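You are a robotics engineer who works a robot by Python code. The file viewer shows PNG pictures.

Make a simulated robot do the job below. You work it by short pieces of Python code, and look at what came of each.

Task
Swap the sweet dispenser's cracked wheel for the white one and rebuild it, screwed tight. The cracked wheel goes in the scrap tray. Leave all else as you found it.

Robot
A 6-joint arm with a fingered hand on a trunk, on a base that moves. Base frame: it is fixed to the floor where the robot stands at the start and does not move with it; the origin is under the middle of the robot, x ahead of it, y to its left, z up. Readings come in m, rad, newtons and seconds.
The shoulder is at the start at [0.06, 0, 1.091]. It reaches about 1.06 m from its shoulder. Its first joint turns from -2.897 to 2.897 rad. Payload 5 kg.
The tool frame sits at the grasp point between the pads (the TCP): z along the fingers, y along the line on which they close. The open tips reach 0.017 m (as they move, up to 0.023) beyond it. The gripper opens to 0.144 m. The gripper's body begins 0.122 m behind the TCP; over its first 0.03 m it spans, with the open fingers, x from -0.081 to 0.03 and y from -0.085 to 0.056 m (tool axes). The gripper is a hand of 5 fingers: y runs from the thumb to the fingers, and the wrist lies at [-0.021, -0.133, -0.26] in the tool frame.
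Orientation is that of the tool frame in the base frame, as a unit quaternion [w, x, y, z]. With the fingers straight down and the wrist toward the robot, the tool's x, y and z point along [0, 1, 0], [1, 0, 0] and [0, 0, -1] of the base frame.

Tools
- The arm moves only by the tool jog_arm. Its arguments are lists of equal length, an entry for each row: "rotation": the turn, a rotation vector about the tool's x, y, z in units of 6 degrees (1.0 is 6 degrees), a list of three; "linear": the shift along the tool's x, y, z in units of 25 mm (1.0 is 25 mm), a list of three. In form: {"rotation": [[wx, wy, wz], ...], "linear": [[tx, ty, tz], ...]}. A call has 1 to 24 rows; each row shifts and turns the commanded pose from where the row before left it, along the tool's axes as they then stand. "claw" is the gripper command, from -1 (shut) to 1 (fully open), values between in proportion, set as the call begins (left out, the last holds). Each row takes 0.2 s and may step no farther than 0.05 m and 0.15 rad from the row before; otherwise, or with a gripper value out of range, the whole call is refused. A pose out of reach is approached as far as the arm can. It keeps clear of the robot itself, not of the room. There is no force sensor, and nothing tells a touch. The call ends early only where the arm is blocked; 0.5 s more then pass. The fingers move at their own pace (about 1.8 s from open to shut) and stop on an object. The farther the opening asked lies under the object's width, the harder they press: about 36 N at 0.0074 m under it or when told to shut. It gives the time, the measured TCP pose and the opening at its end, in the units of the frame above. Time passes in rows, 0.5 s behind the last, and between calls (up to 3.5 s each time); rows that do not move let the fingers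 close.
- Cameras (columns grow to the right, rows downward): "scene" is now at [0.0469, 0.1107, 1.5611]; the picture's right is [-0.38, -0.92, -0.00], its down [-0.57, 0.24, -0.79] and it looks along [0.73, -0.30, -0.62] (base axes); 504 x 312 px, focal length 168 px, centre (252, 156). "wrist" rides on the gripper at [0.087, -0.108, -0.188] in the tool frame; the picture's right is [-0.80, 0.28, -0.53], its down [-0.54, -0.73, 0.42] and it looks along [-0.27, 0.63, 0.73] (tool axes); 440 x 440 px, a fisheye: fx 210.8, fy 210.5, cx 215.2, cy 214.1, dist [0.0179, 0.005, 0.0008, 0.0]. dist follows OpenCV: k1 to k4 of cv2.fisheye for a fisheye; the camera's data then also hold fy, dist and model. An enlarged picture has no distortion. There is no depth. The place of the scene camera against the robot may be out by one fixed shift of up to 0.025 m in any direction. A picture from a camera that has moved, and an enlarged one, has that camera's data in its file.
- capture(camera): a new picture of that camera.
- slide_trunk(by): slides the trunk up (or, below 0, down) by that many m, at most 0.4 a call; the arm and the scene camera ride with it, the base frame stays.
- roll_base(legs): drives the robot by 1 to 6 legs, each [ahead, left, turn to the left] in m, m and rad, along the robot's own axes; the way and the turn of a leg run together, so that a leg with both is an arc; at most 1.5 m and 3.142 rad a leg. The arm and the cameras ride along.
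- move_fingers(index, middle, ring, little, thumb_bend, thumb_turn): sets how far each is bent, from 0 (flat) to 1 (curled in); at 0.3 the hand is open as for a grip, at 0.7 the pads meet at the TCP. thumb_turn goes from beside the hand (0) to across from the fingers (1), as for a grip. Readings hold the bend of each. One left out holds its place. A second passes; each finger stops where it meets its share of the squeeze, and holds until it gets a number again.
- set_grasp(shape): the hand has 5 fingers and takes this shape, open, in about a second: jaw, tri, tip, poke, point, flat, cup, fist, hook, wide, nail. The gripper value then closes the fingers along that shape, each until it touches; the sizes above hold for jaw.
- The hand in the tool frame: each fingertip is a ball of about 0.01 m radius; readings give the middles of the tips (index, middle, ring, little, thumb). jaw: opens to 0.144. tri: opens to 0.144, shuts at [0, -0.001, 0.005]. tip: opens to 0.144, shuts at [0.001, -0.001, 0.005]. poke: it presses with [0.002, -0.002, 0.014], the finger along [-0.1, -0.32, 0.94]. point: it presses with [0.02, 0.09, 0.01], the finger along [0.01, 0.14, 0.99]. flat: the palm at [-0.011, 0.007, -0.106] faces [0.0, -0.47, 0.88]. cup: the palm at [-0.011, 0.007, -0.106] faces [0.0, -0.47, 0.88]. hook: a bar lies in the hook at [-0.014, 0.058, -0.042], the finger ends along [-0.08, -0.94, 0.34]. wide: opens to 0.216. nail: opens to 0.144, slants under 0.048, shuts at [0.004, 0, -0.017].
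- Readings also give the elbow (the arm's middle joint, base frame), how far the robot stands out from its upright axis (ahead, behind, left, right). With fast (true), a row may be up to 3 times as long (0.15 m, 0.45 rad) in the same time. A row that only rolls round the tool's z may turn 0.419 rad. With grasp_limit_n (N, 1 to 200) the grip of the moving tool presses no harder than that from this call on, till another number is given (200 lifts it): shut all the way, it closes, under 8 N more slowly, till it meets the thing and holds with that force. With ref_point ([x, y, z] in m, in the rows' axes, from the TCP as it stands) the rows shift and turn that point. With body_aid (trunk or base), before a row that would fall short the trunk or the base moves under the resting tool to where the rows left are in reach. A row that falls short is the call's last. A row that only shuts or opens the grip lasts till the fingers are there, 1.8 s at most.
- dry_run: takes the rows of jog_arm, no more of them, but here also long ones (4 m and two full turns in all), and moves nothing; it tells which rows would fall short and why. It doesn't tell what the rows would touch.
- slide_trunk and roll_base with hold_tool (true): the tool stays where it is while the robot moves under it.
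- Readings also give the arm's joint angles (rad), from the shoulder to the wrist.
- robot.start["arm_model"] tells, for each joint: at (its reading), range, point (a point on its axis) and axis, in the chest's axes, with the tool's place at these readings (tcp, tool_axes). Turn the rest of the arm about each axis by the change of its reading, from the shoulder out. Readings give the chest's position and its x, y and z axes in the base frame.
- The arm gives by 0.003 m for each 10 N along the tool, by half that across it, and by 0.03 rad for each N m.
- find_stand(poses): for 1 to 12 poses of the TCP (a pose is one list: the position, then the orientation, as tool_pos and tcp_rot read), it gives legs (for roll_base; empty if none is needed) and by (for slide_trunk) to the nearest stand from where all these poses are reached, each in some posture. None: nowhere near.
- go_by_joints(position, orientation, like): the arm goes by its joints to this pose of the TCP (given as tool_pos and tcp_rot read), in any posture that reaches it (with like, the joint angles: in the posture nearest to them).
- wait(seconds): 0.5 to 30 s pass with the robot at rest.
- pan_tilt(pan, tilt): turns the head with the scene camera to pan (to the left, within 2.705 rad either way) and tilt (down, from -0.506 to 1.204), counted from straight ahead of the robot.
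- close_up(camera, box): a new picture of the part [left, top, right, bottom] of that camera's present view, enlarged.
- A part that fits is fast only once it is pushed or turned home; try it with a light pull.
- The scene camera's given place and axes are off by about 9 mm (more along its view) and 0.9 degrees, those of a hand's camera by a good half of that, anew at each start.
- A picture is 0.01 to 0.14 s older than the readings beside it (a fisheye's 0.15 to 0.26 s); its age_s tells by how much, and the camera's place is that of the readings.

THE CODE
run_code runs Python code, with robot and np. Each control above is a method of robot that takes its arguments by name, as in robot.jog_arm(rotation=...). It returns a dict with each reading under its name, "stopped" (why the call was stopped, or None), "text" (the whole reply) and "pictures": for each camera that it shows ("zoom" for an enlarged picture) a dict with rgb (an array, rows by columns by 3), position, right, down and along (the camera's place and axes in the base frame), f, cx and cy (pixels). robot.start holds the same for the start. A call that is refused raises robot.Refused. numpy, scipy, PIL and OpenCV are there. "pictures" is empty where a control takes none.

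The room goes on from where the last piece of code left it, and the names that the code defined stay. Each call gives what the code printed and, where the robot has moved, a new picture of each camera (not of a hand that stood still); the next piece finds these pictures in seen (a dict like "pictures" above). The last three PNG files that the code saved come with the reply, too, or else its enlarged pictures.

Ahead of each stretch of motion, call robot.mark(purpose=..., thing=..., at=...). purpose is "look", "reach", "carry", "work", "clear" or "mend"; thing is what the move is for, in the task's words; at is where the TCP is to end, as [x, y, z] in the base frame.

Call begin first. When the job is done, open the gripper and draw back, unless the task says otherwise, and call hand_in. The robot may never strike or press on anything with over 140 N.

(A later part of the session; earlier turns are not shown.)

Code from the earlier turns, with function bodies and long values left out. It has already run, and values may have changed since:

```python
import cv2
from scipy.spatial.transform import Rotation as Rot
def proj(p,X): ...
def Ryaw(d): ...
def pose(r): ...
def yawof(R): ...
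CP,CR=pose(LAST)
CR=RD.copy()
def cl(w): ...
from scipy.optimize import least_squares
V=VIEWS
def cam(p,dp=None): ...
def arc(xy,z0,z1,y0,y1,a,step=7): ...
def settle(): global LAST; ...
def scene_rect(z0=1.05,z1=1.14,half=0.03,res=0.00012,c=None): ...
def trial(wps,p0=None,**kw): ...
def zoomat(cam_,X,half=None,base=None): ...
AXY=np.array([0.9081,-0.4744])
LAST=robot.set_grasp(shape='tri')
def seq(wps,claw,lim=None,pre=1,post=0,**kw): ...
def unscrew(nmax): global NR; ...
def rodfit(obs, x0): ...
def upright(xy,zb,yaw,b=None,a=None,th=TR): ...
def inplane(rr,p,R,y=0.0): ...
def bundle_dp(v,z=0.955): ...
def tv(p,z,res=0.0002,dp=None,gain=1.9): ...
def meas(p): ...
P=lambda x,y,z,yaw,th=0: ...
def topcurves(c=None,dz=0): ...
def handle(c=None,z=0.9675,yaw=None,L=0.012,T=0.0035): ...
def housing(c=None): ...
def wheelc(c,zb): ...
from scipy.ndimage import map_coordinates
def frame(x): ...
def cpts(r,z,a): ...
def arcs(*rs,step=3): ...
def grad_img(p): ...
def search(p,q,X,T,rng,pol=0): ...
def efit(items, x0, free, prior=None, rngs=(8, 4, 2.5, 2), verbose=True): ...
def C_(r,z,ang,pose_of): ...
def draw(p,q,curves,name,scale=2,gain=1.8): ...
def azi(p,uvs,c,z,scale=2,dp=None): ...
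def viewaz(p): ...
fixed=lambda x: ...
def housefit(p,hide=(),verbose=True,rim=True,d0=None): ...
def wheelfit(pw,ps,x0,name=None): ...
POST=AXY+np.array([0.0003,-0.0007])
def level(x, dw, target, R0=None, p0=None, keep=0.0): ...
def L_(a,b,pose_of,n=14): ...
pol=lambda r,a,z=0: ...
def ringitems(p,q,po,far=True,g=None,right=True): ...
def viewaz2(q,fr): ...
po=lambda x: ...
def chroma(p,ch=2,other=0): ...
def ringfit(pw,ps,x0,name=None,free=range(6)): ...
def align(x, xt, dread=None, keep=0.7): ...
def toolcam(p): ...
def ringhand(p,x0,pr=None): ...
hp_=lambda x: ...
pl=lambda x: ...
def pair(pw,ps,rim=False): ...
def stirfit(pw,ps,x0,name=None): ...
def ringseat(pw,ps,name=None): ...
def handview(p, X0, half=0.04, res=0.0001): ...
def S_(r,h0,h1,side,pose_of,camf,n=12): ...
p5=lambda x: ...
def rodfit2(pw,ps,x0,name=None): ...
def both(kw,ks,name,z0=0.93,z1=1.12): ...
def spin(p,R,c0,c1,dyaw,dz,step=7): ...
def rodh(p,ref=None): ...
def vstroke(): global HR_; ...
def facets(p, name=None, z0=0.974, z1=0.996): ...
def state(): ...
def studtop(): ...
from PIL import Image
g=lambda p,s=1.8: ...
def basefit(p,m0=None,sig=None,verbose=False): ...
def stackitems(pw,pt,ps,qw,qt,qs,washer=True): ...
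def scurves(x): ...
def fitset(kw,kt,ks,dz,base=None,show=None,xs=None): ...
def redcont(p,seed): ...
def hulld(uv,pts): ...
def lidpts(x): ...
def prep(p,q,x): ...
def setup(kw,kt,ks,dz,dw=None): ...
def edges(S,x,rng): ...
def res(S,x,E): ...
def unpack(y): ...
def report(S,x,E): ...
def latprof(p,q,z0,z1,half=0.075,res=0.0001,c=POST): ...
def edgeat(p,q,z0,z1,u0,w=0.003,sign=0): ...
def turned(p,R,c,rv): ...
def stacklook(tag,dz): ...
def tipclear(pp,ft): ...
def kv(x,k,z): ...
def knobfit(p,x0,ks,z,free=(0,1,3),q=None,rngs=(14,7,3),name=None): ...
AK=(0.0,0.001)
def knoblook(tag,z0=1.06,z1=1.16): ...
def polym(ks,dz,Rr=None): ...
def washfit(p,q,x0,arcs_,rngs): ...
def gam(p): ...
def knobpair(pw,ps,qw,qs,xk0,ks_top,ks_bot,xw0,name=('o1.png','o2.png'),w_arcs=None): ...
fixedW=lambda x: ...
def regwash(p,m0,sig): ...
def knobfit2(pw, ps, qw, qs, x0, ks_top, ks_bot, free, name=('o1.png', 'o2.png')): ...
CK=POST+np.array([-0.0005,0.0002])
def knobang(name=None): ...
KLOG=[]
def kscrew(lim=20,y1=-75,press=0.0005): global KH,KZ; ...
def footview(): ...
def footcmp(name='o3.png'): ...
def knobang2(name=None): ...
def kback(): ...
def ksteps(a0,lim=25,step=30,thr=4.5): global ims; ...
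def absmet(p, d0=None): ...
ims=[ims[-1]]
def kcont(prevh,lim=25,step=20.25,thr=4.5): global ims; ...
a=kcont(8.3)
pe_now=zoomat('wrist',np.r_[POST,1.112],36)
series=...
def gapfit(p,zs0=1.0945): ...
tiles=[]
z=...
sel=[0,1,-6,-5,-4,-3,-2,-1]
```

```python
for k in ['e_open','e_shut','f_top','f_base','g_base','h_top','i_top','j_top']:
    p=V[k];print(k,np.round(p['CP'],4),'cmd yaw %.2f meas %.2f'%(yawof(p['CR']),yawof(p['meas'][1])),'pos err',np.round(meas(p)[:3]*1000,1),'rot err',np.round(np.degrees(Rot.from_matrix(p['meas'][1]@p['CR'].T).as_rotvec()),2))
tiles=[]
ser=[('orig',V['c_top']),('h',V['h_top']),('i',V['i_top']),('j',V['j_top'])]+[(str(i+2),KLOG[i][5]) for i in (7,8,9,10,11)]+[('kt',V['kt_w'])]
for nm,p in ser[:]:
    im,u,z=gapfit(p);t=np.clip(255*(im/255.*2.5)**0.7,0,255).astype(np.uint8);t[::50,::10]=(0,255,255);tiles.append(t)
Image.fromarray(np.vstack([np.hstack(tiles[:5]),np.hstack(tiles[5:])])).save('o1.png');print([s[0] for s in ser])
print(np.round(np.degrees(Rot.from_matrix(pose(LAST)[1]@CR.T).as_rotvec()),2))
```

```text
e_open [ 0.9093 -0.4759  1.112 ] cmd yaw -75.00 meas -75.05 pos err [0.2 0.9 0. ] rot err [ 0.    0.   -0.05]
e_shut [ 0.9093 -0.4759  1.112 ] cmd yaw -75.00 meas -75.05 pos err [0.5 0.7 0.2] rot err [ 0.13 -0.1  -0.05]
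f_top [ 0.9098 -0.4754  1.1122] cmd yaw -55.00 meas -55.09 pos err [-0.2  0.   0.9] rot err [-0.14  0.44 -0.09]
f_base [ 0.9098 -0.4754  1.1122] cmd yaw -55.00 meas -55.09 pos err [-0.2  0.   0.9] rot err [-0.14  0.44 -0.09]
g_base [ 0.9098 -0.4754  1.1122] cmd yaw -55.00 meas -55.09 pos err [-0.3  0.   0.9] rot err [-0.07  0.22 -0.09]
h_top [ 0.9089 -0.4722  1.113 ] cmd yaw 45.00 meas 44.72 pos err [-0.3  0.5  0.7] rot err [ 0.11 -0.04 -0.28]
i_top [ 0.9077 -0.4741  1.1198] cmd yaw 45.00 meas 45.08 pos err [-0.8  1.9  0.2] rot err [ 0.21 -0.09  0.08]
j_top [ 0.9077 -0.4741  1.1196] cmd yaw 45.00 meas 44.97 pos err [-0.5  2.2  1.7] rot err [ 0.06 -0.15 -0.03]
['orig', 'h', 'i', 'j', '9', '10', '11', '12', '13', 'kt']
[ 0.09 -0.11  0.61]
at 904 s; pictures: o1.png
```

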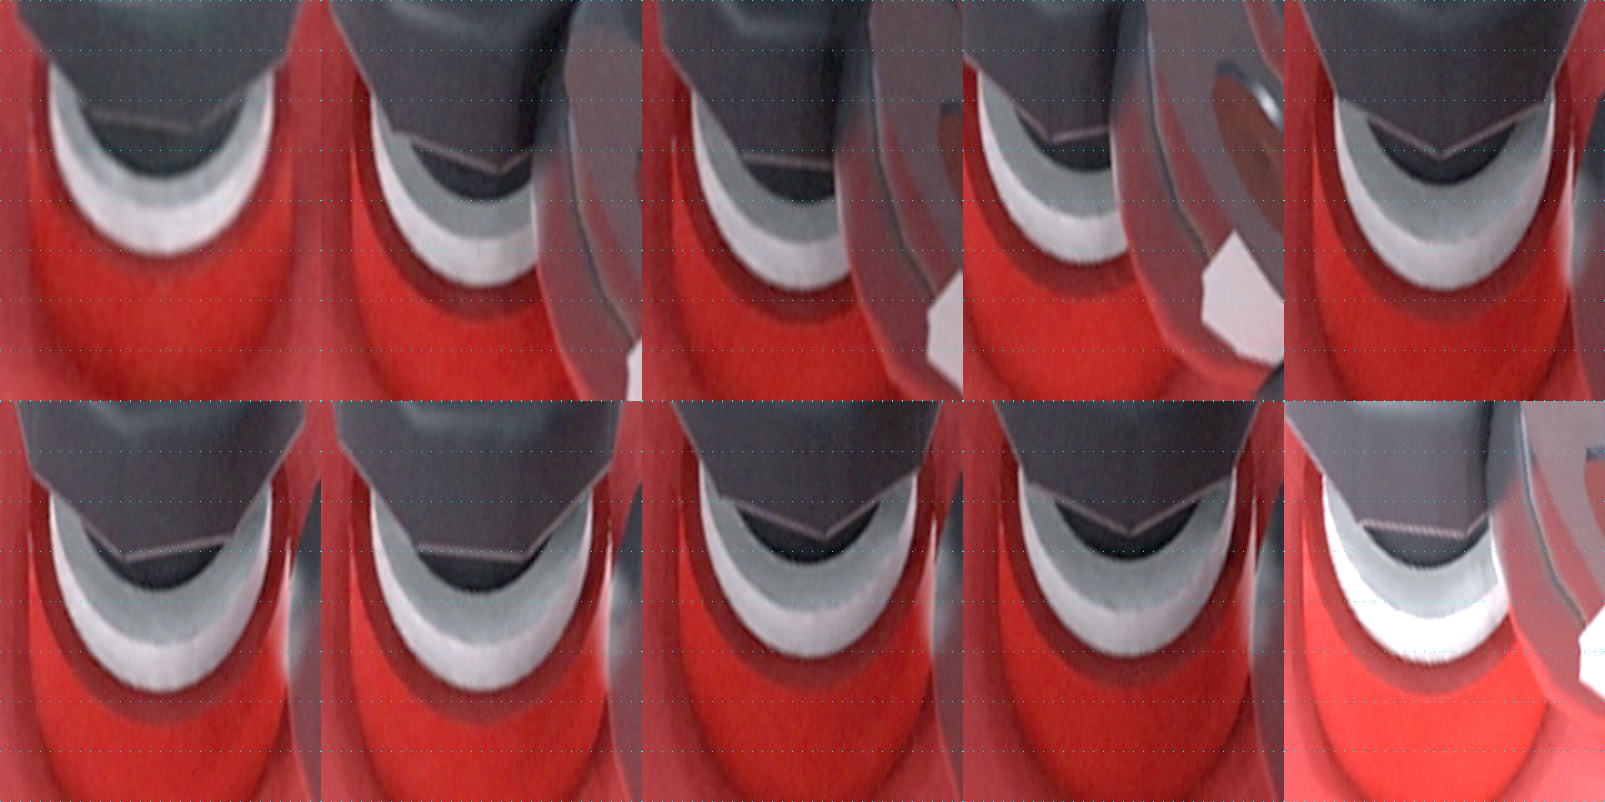

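```python
def silfit(p,q,ang=None,z0=1.119):
    # knob head outline against the wall, upper half
    a=cv2.GaussianBlur(np.asarray(p['rgb']).astype(np.float32),(0,0),0.5)[...,2]
    a4=cv2.resize(a,None,fx=6,fy=6,interpolation=cv2.INTER_CUBIC)
    c=proj(q,np.r_[POST,z0])[0];bg=a[int(c[1]-18),int(c[0]+8)];fg=a[int(c[1]),int(c[0])]
    pts=[]
    for t in np.radians(np.arange(-20,125,2.0)):
        s=np.arange(4,24,0.05);U=c+s[:,None]*np.array([np.cos(t),-np.sin(t)])
        v=map_coordinates(a4,[U[:,1]*6-.5,U[:,0]*6-.5],order=1);j=np.argmax(v>(bg+fg)/2)
        if j>0 and s[j]<19.5: pts.append(U[j])
    pts=np.array(pts)
    def f(x):
        xx=np.r_[x[0],x[1],0.0157,x[3]];L=np.vstack([kv(xx,np.arange(10),x[2]-0.0007),kv(xx,np.arange(10),x[2]-0.01)]);return hulld(proj(q,L),pts)
    best=None
    for a0 in ([ang] if ang is not None else np.arange(0,36,6)):
        def ff(y): return f(np.r_[POST[0]+0.0005,y[0],y[1],np.radians(a0) if ang is not None else y[2]])
        s=least_squares(ff,[POST[1],z0,np.radians(a0)],x_scale=[1e-3,1e-3,0.1],loss='soft_l1',f_scale=0.4)
        if best is None or s.cost<best.cost: best=s
    return 'top %.2f y %.2f ang %.1f rms %.2f n %d'%(best.x[1]*1000,(best.x[0]-POST[1])*1000,np.degrees(best.x[2])%36,np.sqrt(np.mean(best.fun**2)),len(pts))
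q,d=basefit(V['c_scene'],sig=0.00015);print('orig',silfit(V['c_scene'],q),np.round(d*1000,2))
dnow=np.array([0.00033,-0.00039,0.00035,0,0,0])
for i,L in enumerate(KLOG): print(i+2,silfit(L[6],cam(L[6],dnow),L[1],z0=1.1222-0.00033*i),np.round(L[6]['position'],4))
print(np.round(V['c_scene']['position'],4))
for k in ['asm_s','r_scene','rod_done_s','empty_s']:
    try: print(k,np.round(basefit(V[k],sig=0.00015)[1]*1000,2),np.round(V[k]['position'],4))
    except Exception as e: print(k,e)
```

```text
orig top 1119.67 y 0.55 ang 33.7 rms 0.08 n 73 [1.26 0.01 0.4 ]
2 top 1122.91 y -0.10 ang 5.7 rms 0.16 n 73 [ 0.1915 -0.231   1.6305]
3 top 1122.60 y -0.14 ang 30.4 rms 0.14 n 73 [ 0.1916 -0.2311  1.6305]
4 top 1122.22 y -0.14 ang 20.8 rms 0.13 n 73 [ 0.1917 -0.2311  1.6305]
5 top 1121.83 y -0.31 ang 10.5 rms 0.19 n 73 [ 0.1918 -0.2313  1.6305]
6 top 1121.65 y -0.17 ang 35.3 rms 0.14 n 73 [ 0.1915 -0.2311  1.6306]
7 top 1121.20 y -0.10 ang 28.9 rms 0.18 n 73 [ 0.1919 -0.2312  1.6305]
8 top 1120.85 y -0.24 ang 14.9 rms 0.14 n 73 [ 0.1918 -0.2311  1.6305]
9 top 1120.65 y -0.23 ang 5.7 rms 0.14 n 73 [ 0.1915 -0.2311  1.6305]
10 top 1120.29 y -0.24 ang 30.7 rms 0.12 n 73 [ 0.1916 -0.2311  1.6305]
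11 top 1120.01 y -0.35 ang 19.7 rms 0.13 n 73 [ 0.1915 -0.2311  1.6306]
12 top 1119.56 y -0.53 ang 11.2 rms 0.15 n 73 [ 0.1918 -0.2313  1.6305]
13 top 1119.55 y -0.26 ang 6.9 rms 0.13 n 73 [ 0.1915 -0.2311  1.6305]
[ 0.1903 -0.2307  1.6306]
asm_s [ 0.18 -0.4   0.38] [ 0.1907 -0.2277  1.6303]
r_scene [1.05 0.55 0.41] [ 0.1914 -0.2317  1.6306]
rod_done_s [ 0.41 -0.4   0.41] [ 0.1918 -0.2295  1.6304]
empty_s [ 0.38 -0.4   0.38] [ 0.1908 -0.2283  1.6304]
at 904 s; pictures: none, as the robot has not moved
```

```python
seq(arc(CK,CP[2],1.1185,yawof(CR),38,AK),cl(0.042),pre=1,w=0.14)
p,im=scene_rect();a=knobang2();print('open: abs, in hand',a[:3]);print(silfit(p,cam(p,dnow),a[0],z0=1.119),absmet(p));V['k14s']=p
ims=[a[3]];footcmp()
V['k14w']=zoomat('wrist',np.r_[POST,1.10],24)
Image.fromarray(g(V['k14w'],2.2)).resize((880,880),Image.LANCZOS).save('o1.png')
pp_=zoomat('scene',np.r_[AXY,1.02],42);V['k14S']=pp_
ims2=[]
for pp_ in [V['c_scene'],V['kt_s'],V['k14S']]:
    q,d=basefit(pp_,sig=0.00015);print(np.round(d*1000,2))
    im,u,z,e=latprof(pp_,q,0.87,1.14,half=0.072,res=0.00025)
    im=np.clip(im*2.0,0,255).astype(np.uint8);im[::40,::6]=(0,255,0);im[::6,len(u)//2]=(0,255,0);ims2.append(im)
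Image.fromarray(np.hstack(ims2)).save('o2.png')
```

```text
t 908.6 w 0.0434 err mm [-0.9  0.2  0.6] tips [ 12.9  31.  -12.   31.1   0.  -31.9] None
open: abs, in hand (np.float64(10.6), np.float64(8.6), np.int64(26))
top 1119.32 y -0.34 ang 10.6 rms 0.15 n 73 {'top': np.float64(1128.67), 'wash': np.float64(1082.7), 'lid': np.float64(1022.94)}
[1.26 0.01 0.4 ]
[ 0.36 -0.37  0.33]
[ 0.38 -0.39  0.38]
at 909 s; pictures: scene, wrist, o3.png, o1.png, o2.png
```

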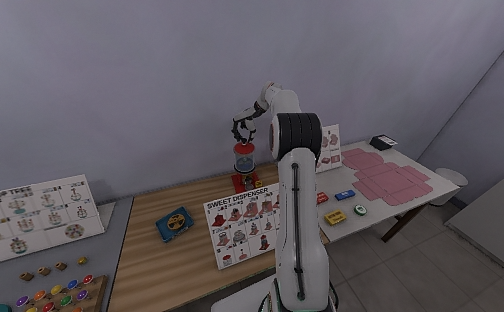

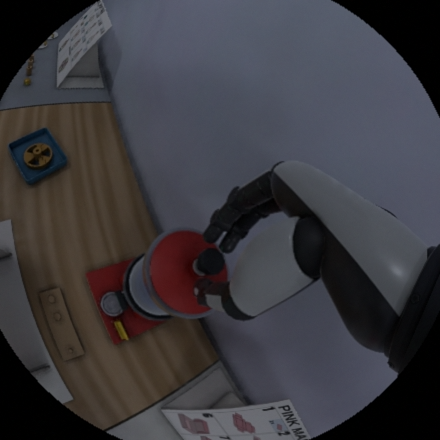

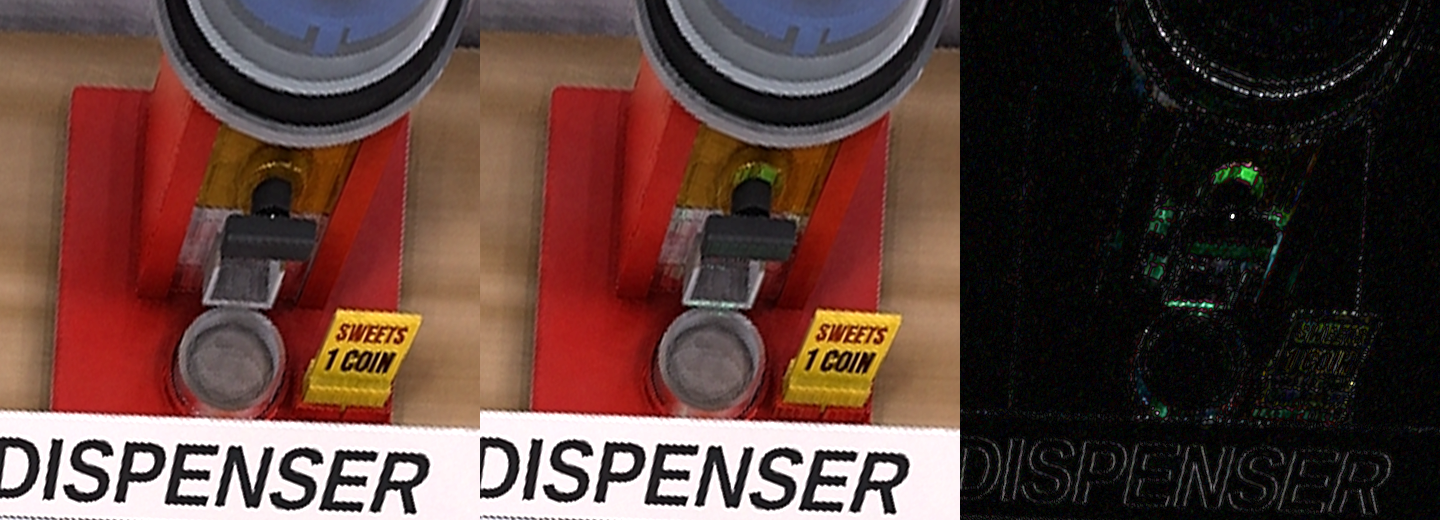

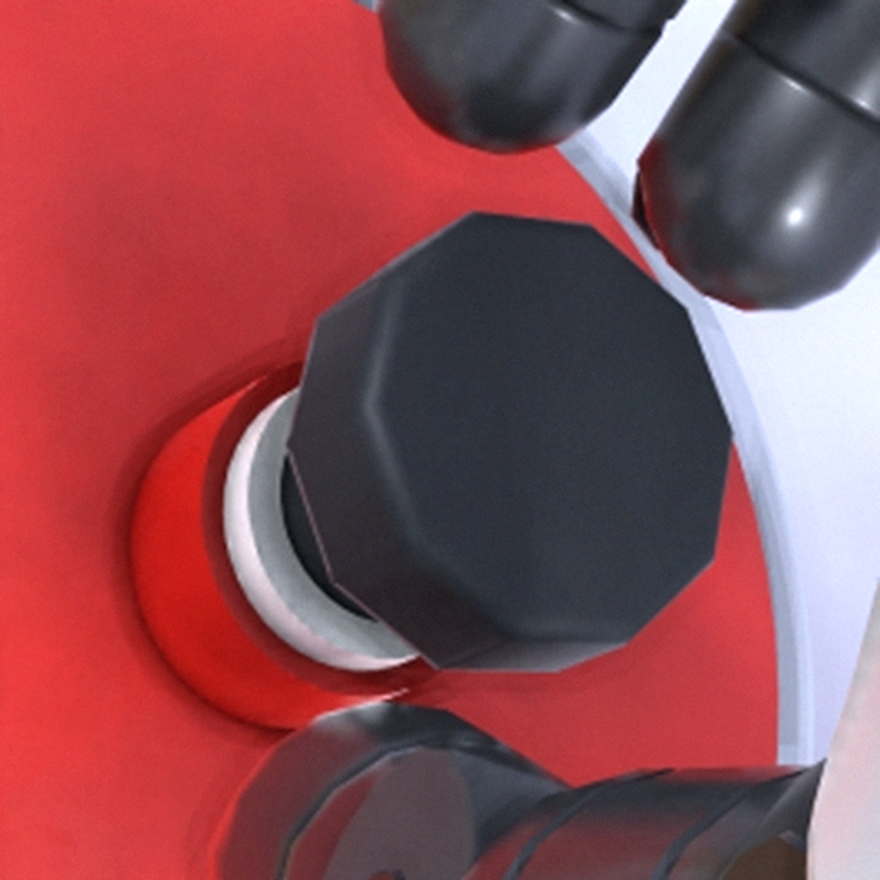

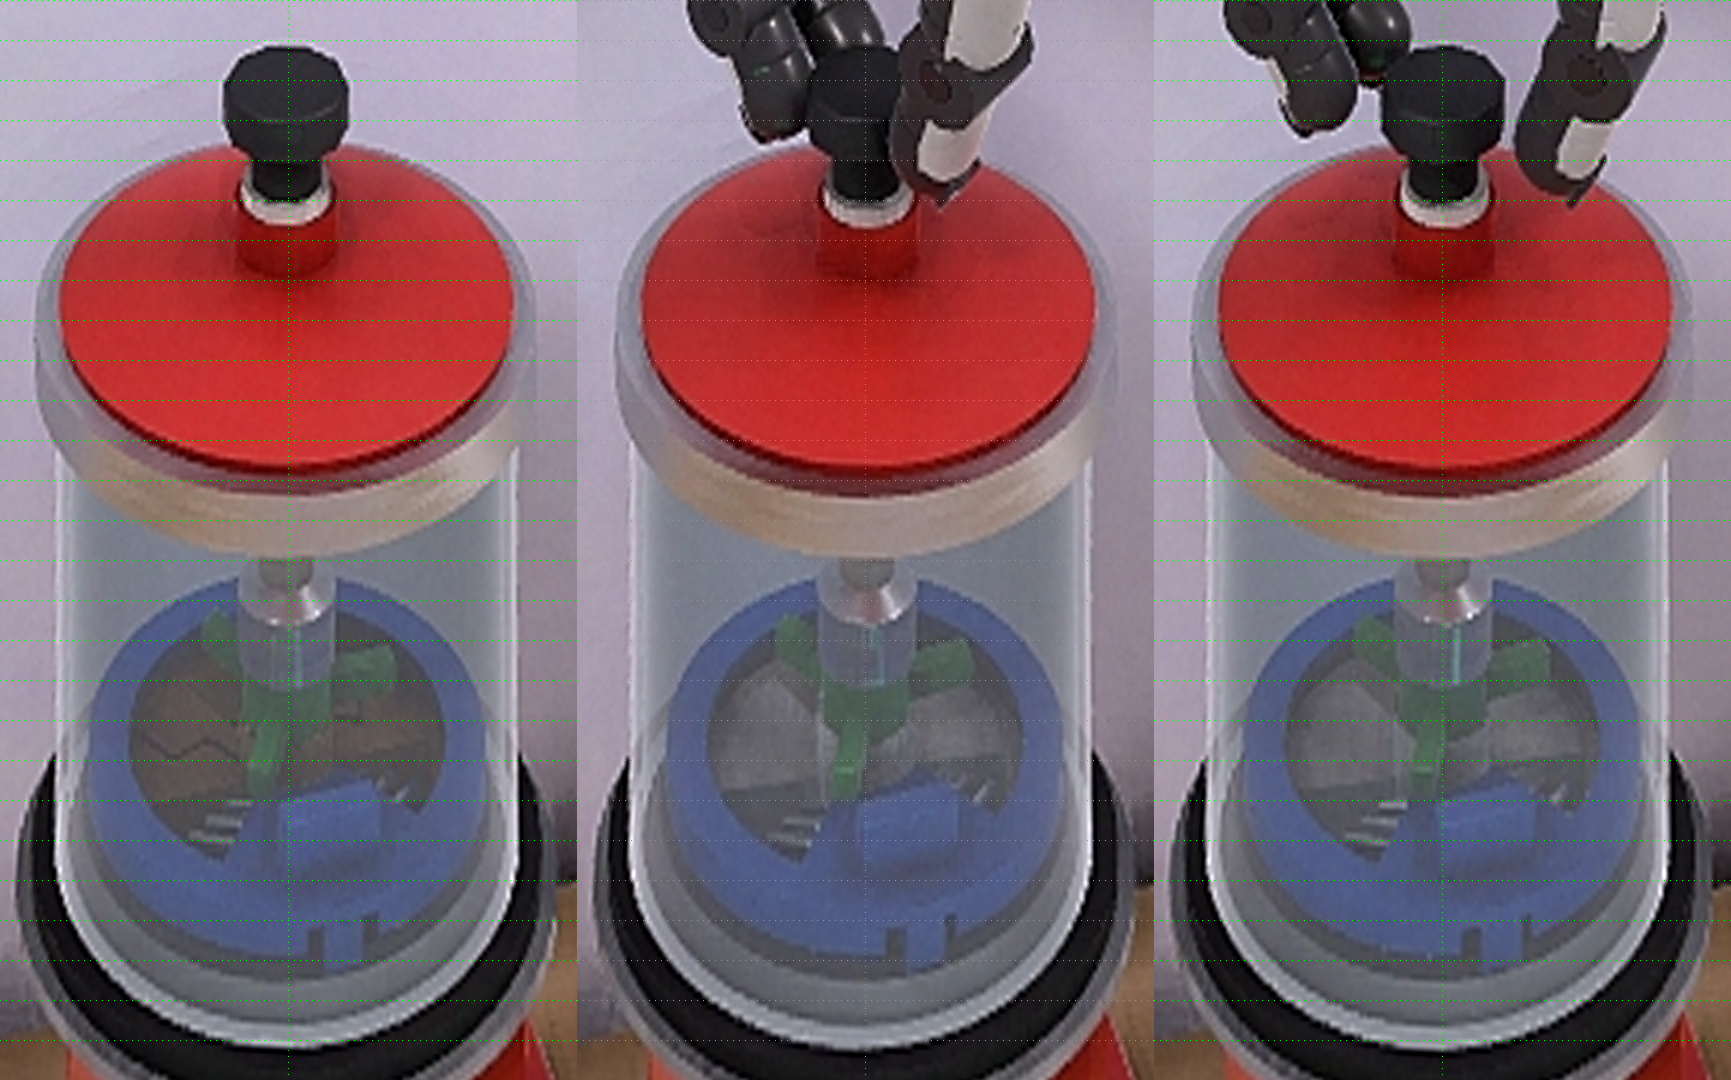

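```python
CYL={'disp':(np.array(AXY),0.066,1.068),'top':(np.array(AXY),0.017,1.121)}
end=(np.array([0.76,-0.47,1.27]),Ryaw(25))
wp=[(CP+[0,0,0.05],CR,0.02),end+(0.035,)]
print(trial(wp,ramp=3))
c=trial(wp,ramp=3)[1];assert c['card']>0.04 and c['wall']>0.015
robot.mark(purpose='clear',thing='black knob',at=[float(x) for x in end[0]])
r=seq(wp,1.0,lim=25,pre=0,ramp=3);settle()
V['fin_s']=zoomat('scene',np.r_[AXY,0.97],48);V['fin_w']=zoomat('wrist',np.r_[AXY,0.99],60);V['fin_t']=zoomat('scene',[0.78,-0.05,0.81],42)
Image.fromarray(g(V['fin_s'],1.9)).resize((1260,780),Image.LANCZOS).save('o1.png')
Image.fromarray(g(V['fin_w'],2.0)).resize((880,880),Image.LANCZOS).save('o2.png')
Image.fromarray(g(V['fin_t'],1.9)).resize((1008,624),Image.LANCZOS).save('o3.png')
```

```text
('rows 10 dq 0.10 err 0.0000 j6 1.30', {'card': 0.268, 'wall': 0.028, 'disp': 0.116, 'top': 0.071}, array([ 0.43,  0.11,  0.  ,  1.5 ,  0.16,  1.34, -1.38]))
   t 911.1 w 0.1370 err mm [-0.1 -1.1 -0.5] tips [ 13.1  81.1 -12.1  82.1  -0.  -83.1] None
at 916 s; pictures: scene, wrist, o1.png, o2.png, o3.png
```

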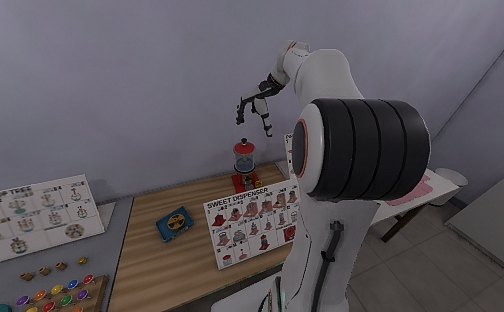

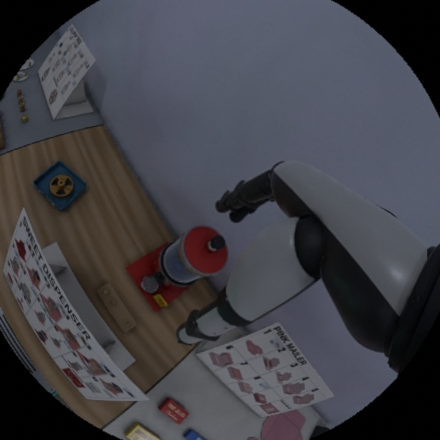

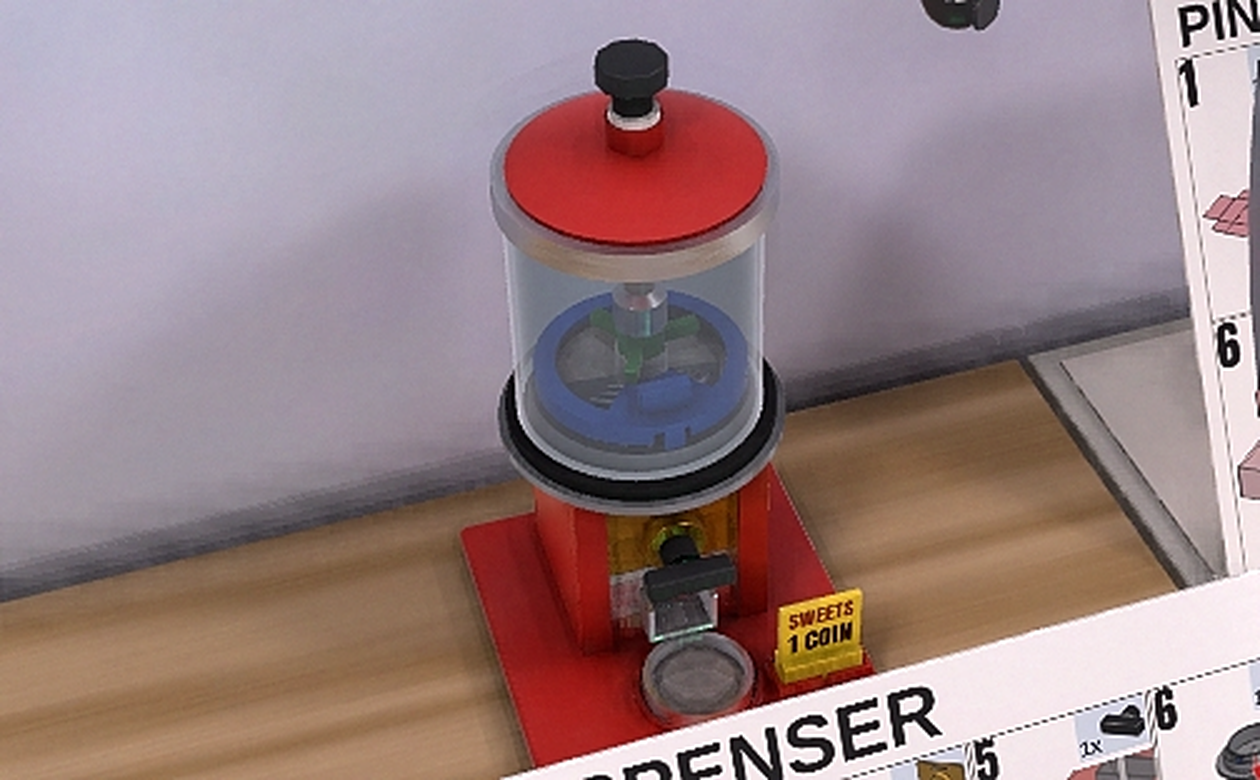

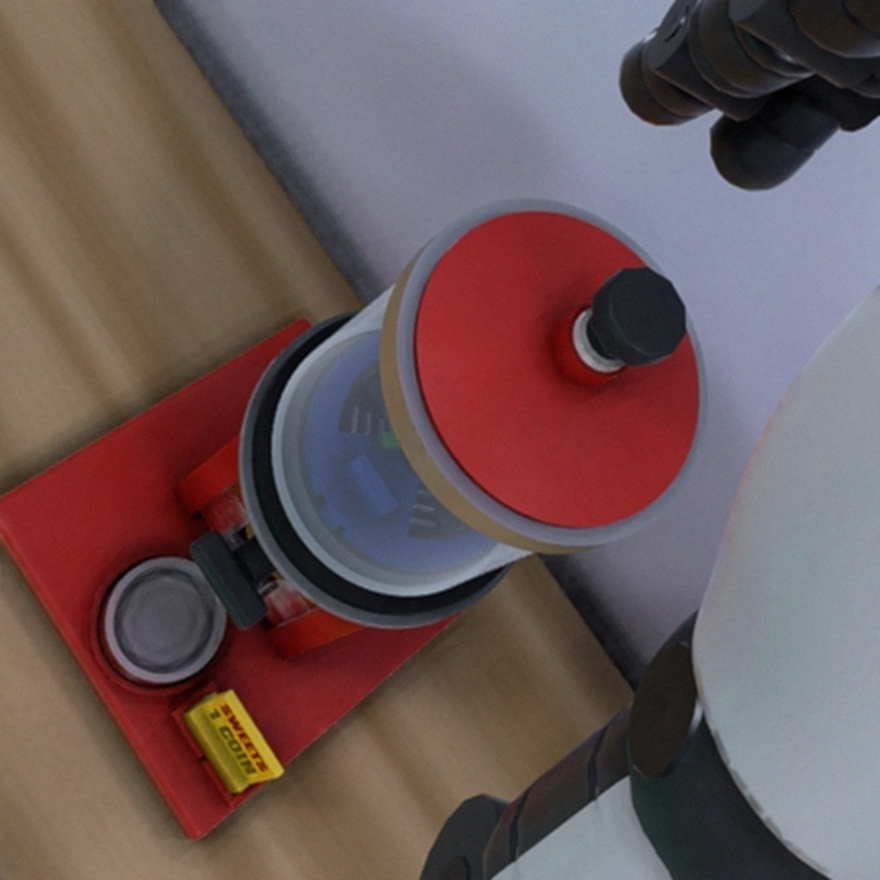

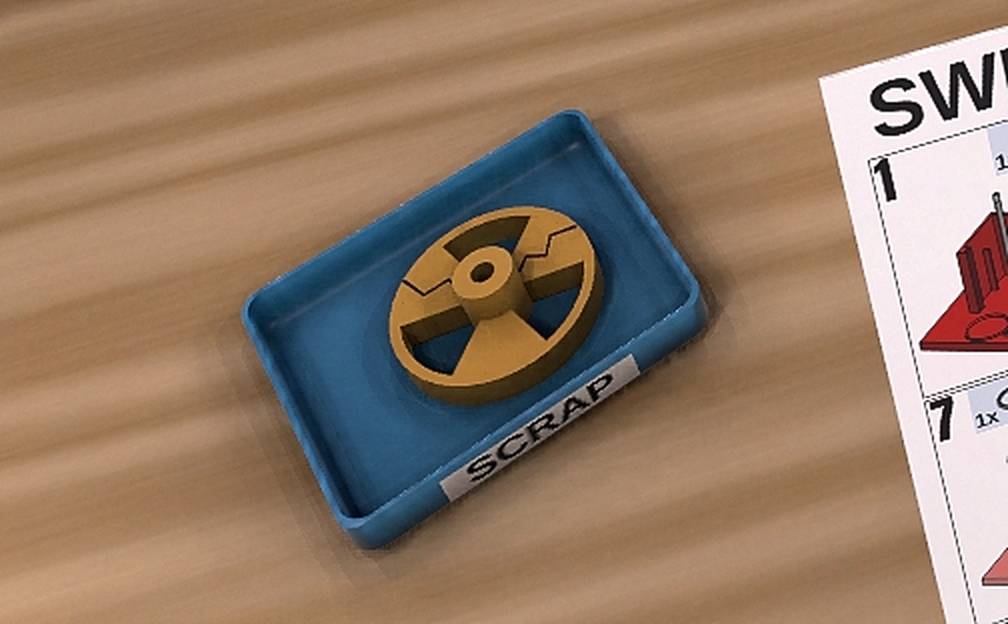

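```python
p=zoomat('scene',np.r_[AXY,1.02],42);q,d=basefit(p,sig=0.00015);print('now',silfit(p,q),np.round(d*1000,2))
print('orig',silfit(V['c_scene'],basefit(V['c_scene'],sig=0.00015)[0]))
s0=dict(robot.start['pictures']['scene']);s1=dict(robot.capture(camera='scene')['pictures']['scene'])
print(np.round(s0['position'],3),np.round(s1['position'],3))
def topv(p,z=0.80):
    q=cam(p);xs=np.arange(1.08,0.40,-0.002);ys=np.arange(0.7,-1.3,-0.002)
    X=np.stack(list(np.meshgrid(xs,ys,indexing='ij'))+[np.full((len(xs),len(ys)),z)],-1)
    uv=proj(q,X.reshape(-1,3)).reshape(len(xs),len(ys),2)-0.5
    return cv2.remap(np.asarray(p['rgb']),uv[...,0].astype(np.float32),uv[...,1].astype(np.float32),cv2.INTER_CUBIC)
Image.fromarray(np.clip(np.vstack([topv(s0),topv(s1)])*1.8,0,255).astype(np.uint8)).save('o1.png')
w=zoomat('wrist',[0.72,-0.45,0.85],130);Image.fromarray(g(w,2.0)).resize((880,880),Image.LANCZOS).save('o2.png')
Image.fromarray(np.hstack([np.array(Image.fromarray(g(V[k],2.0)).resize((660,660),Image.LANCZOS)) for k in ['d_block','k_block']])).save('o3.png')
```

```text
now top 1119.43 y -0.29 ang 7.8 rms 0.12 n 73 [ 0.36 -0.37  0.33]
orig top 1119.67 y 0.55 ang 33.7 rms 0.08 n 73
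[0.047 0.111 1.561] [ 0.19  -0.231  1.63 ]
at 920 s; pictures: o1.png, o2.png, o3.png
```

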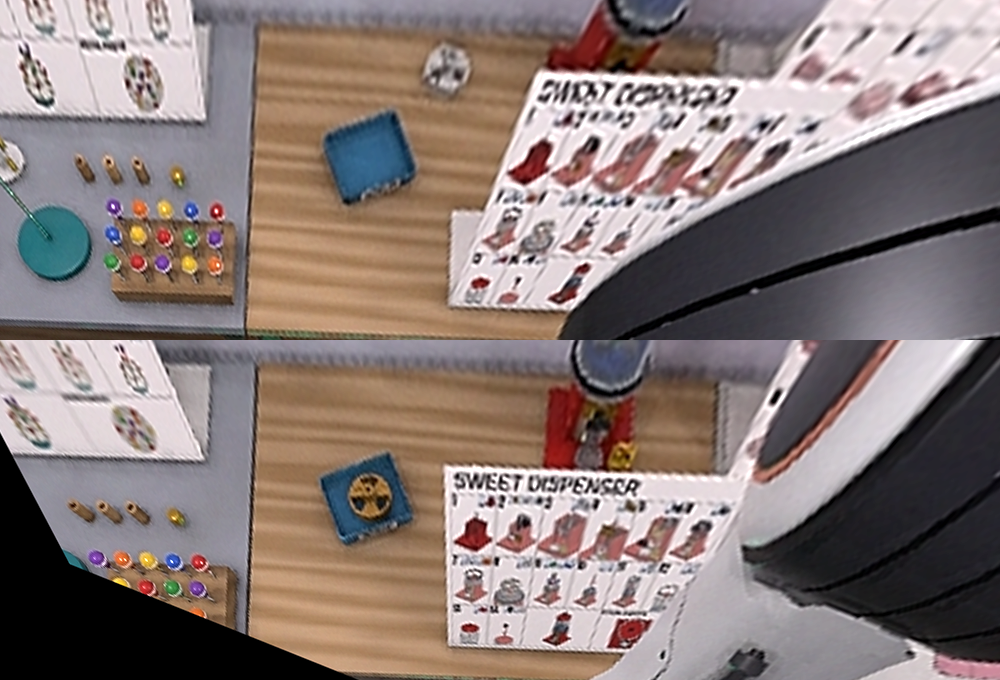

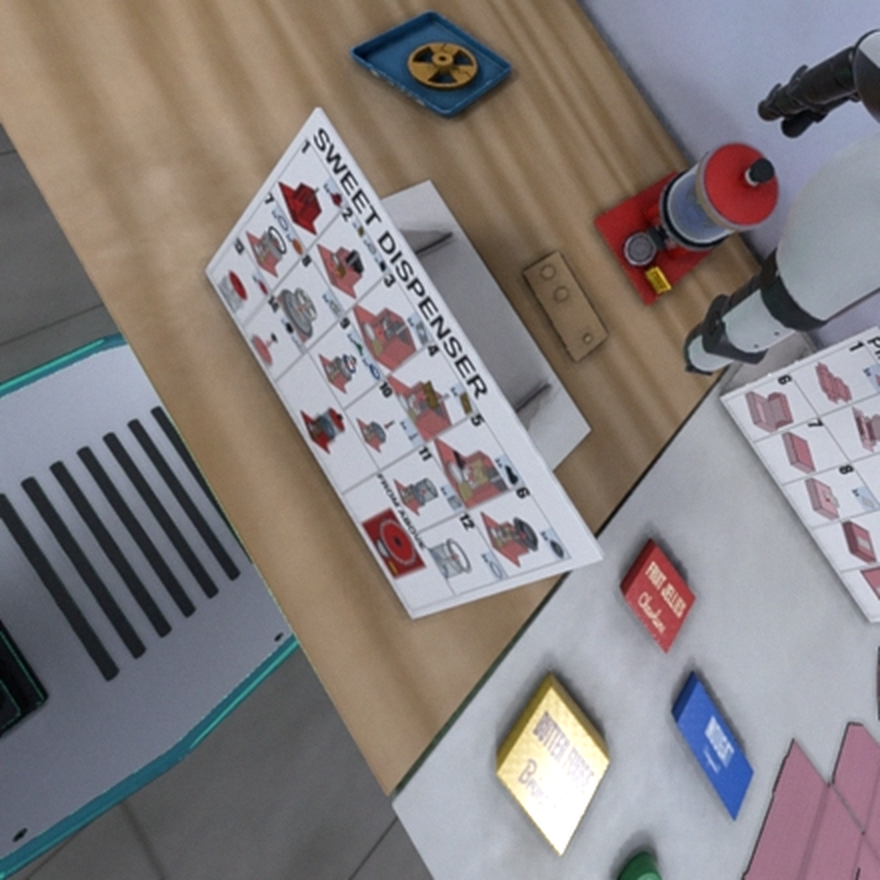

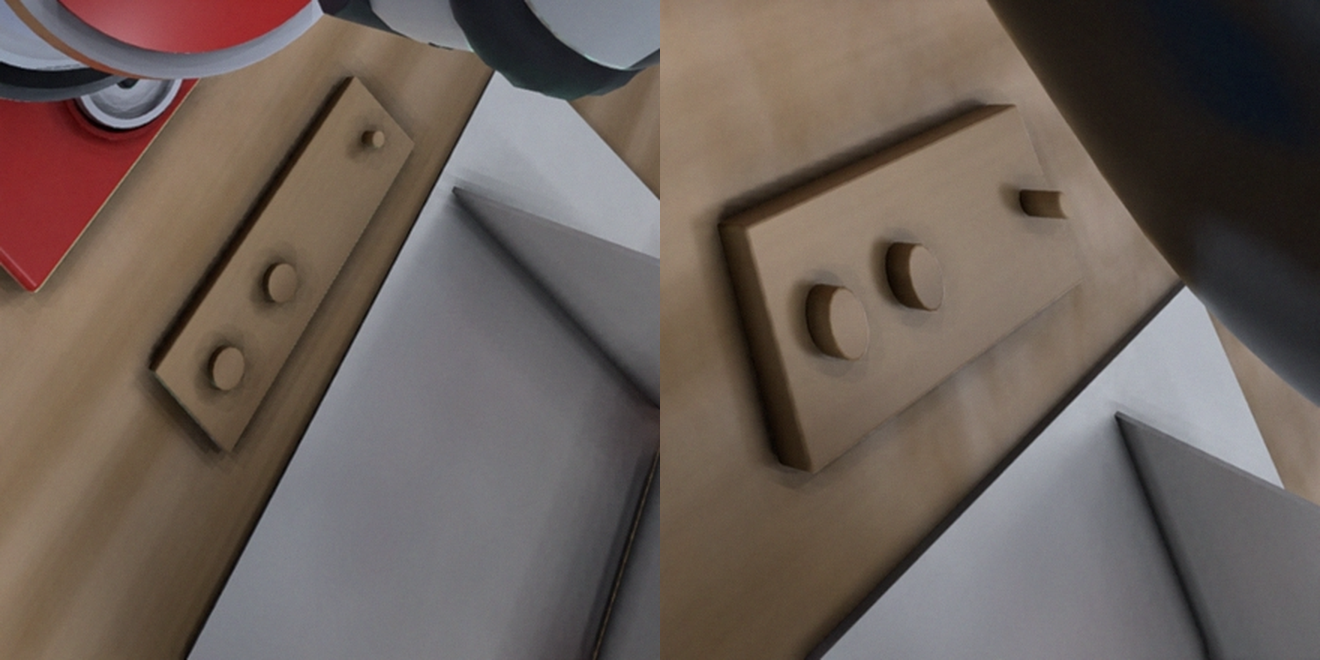

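Request:
hand_in()

```text
Handed in.
```

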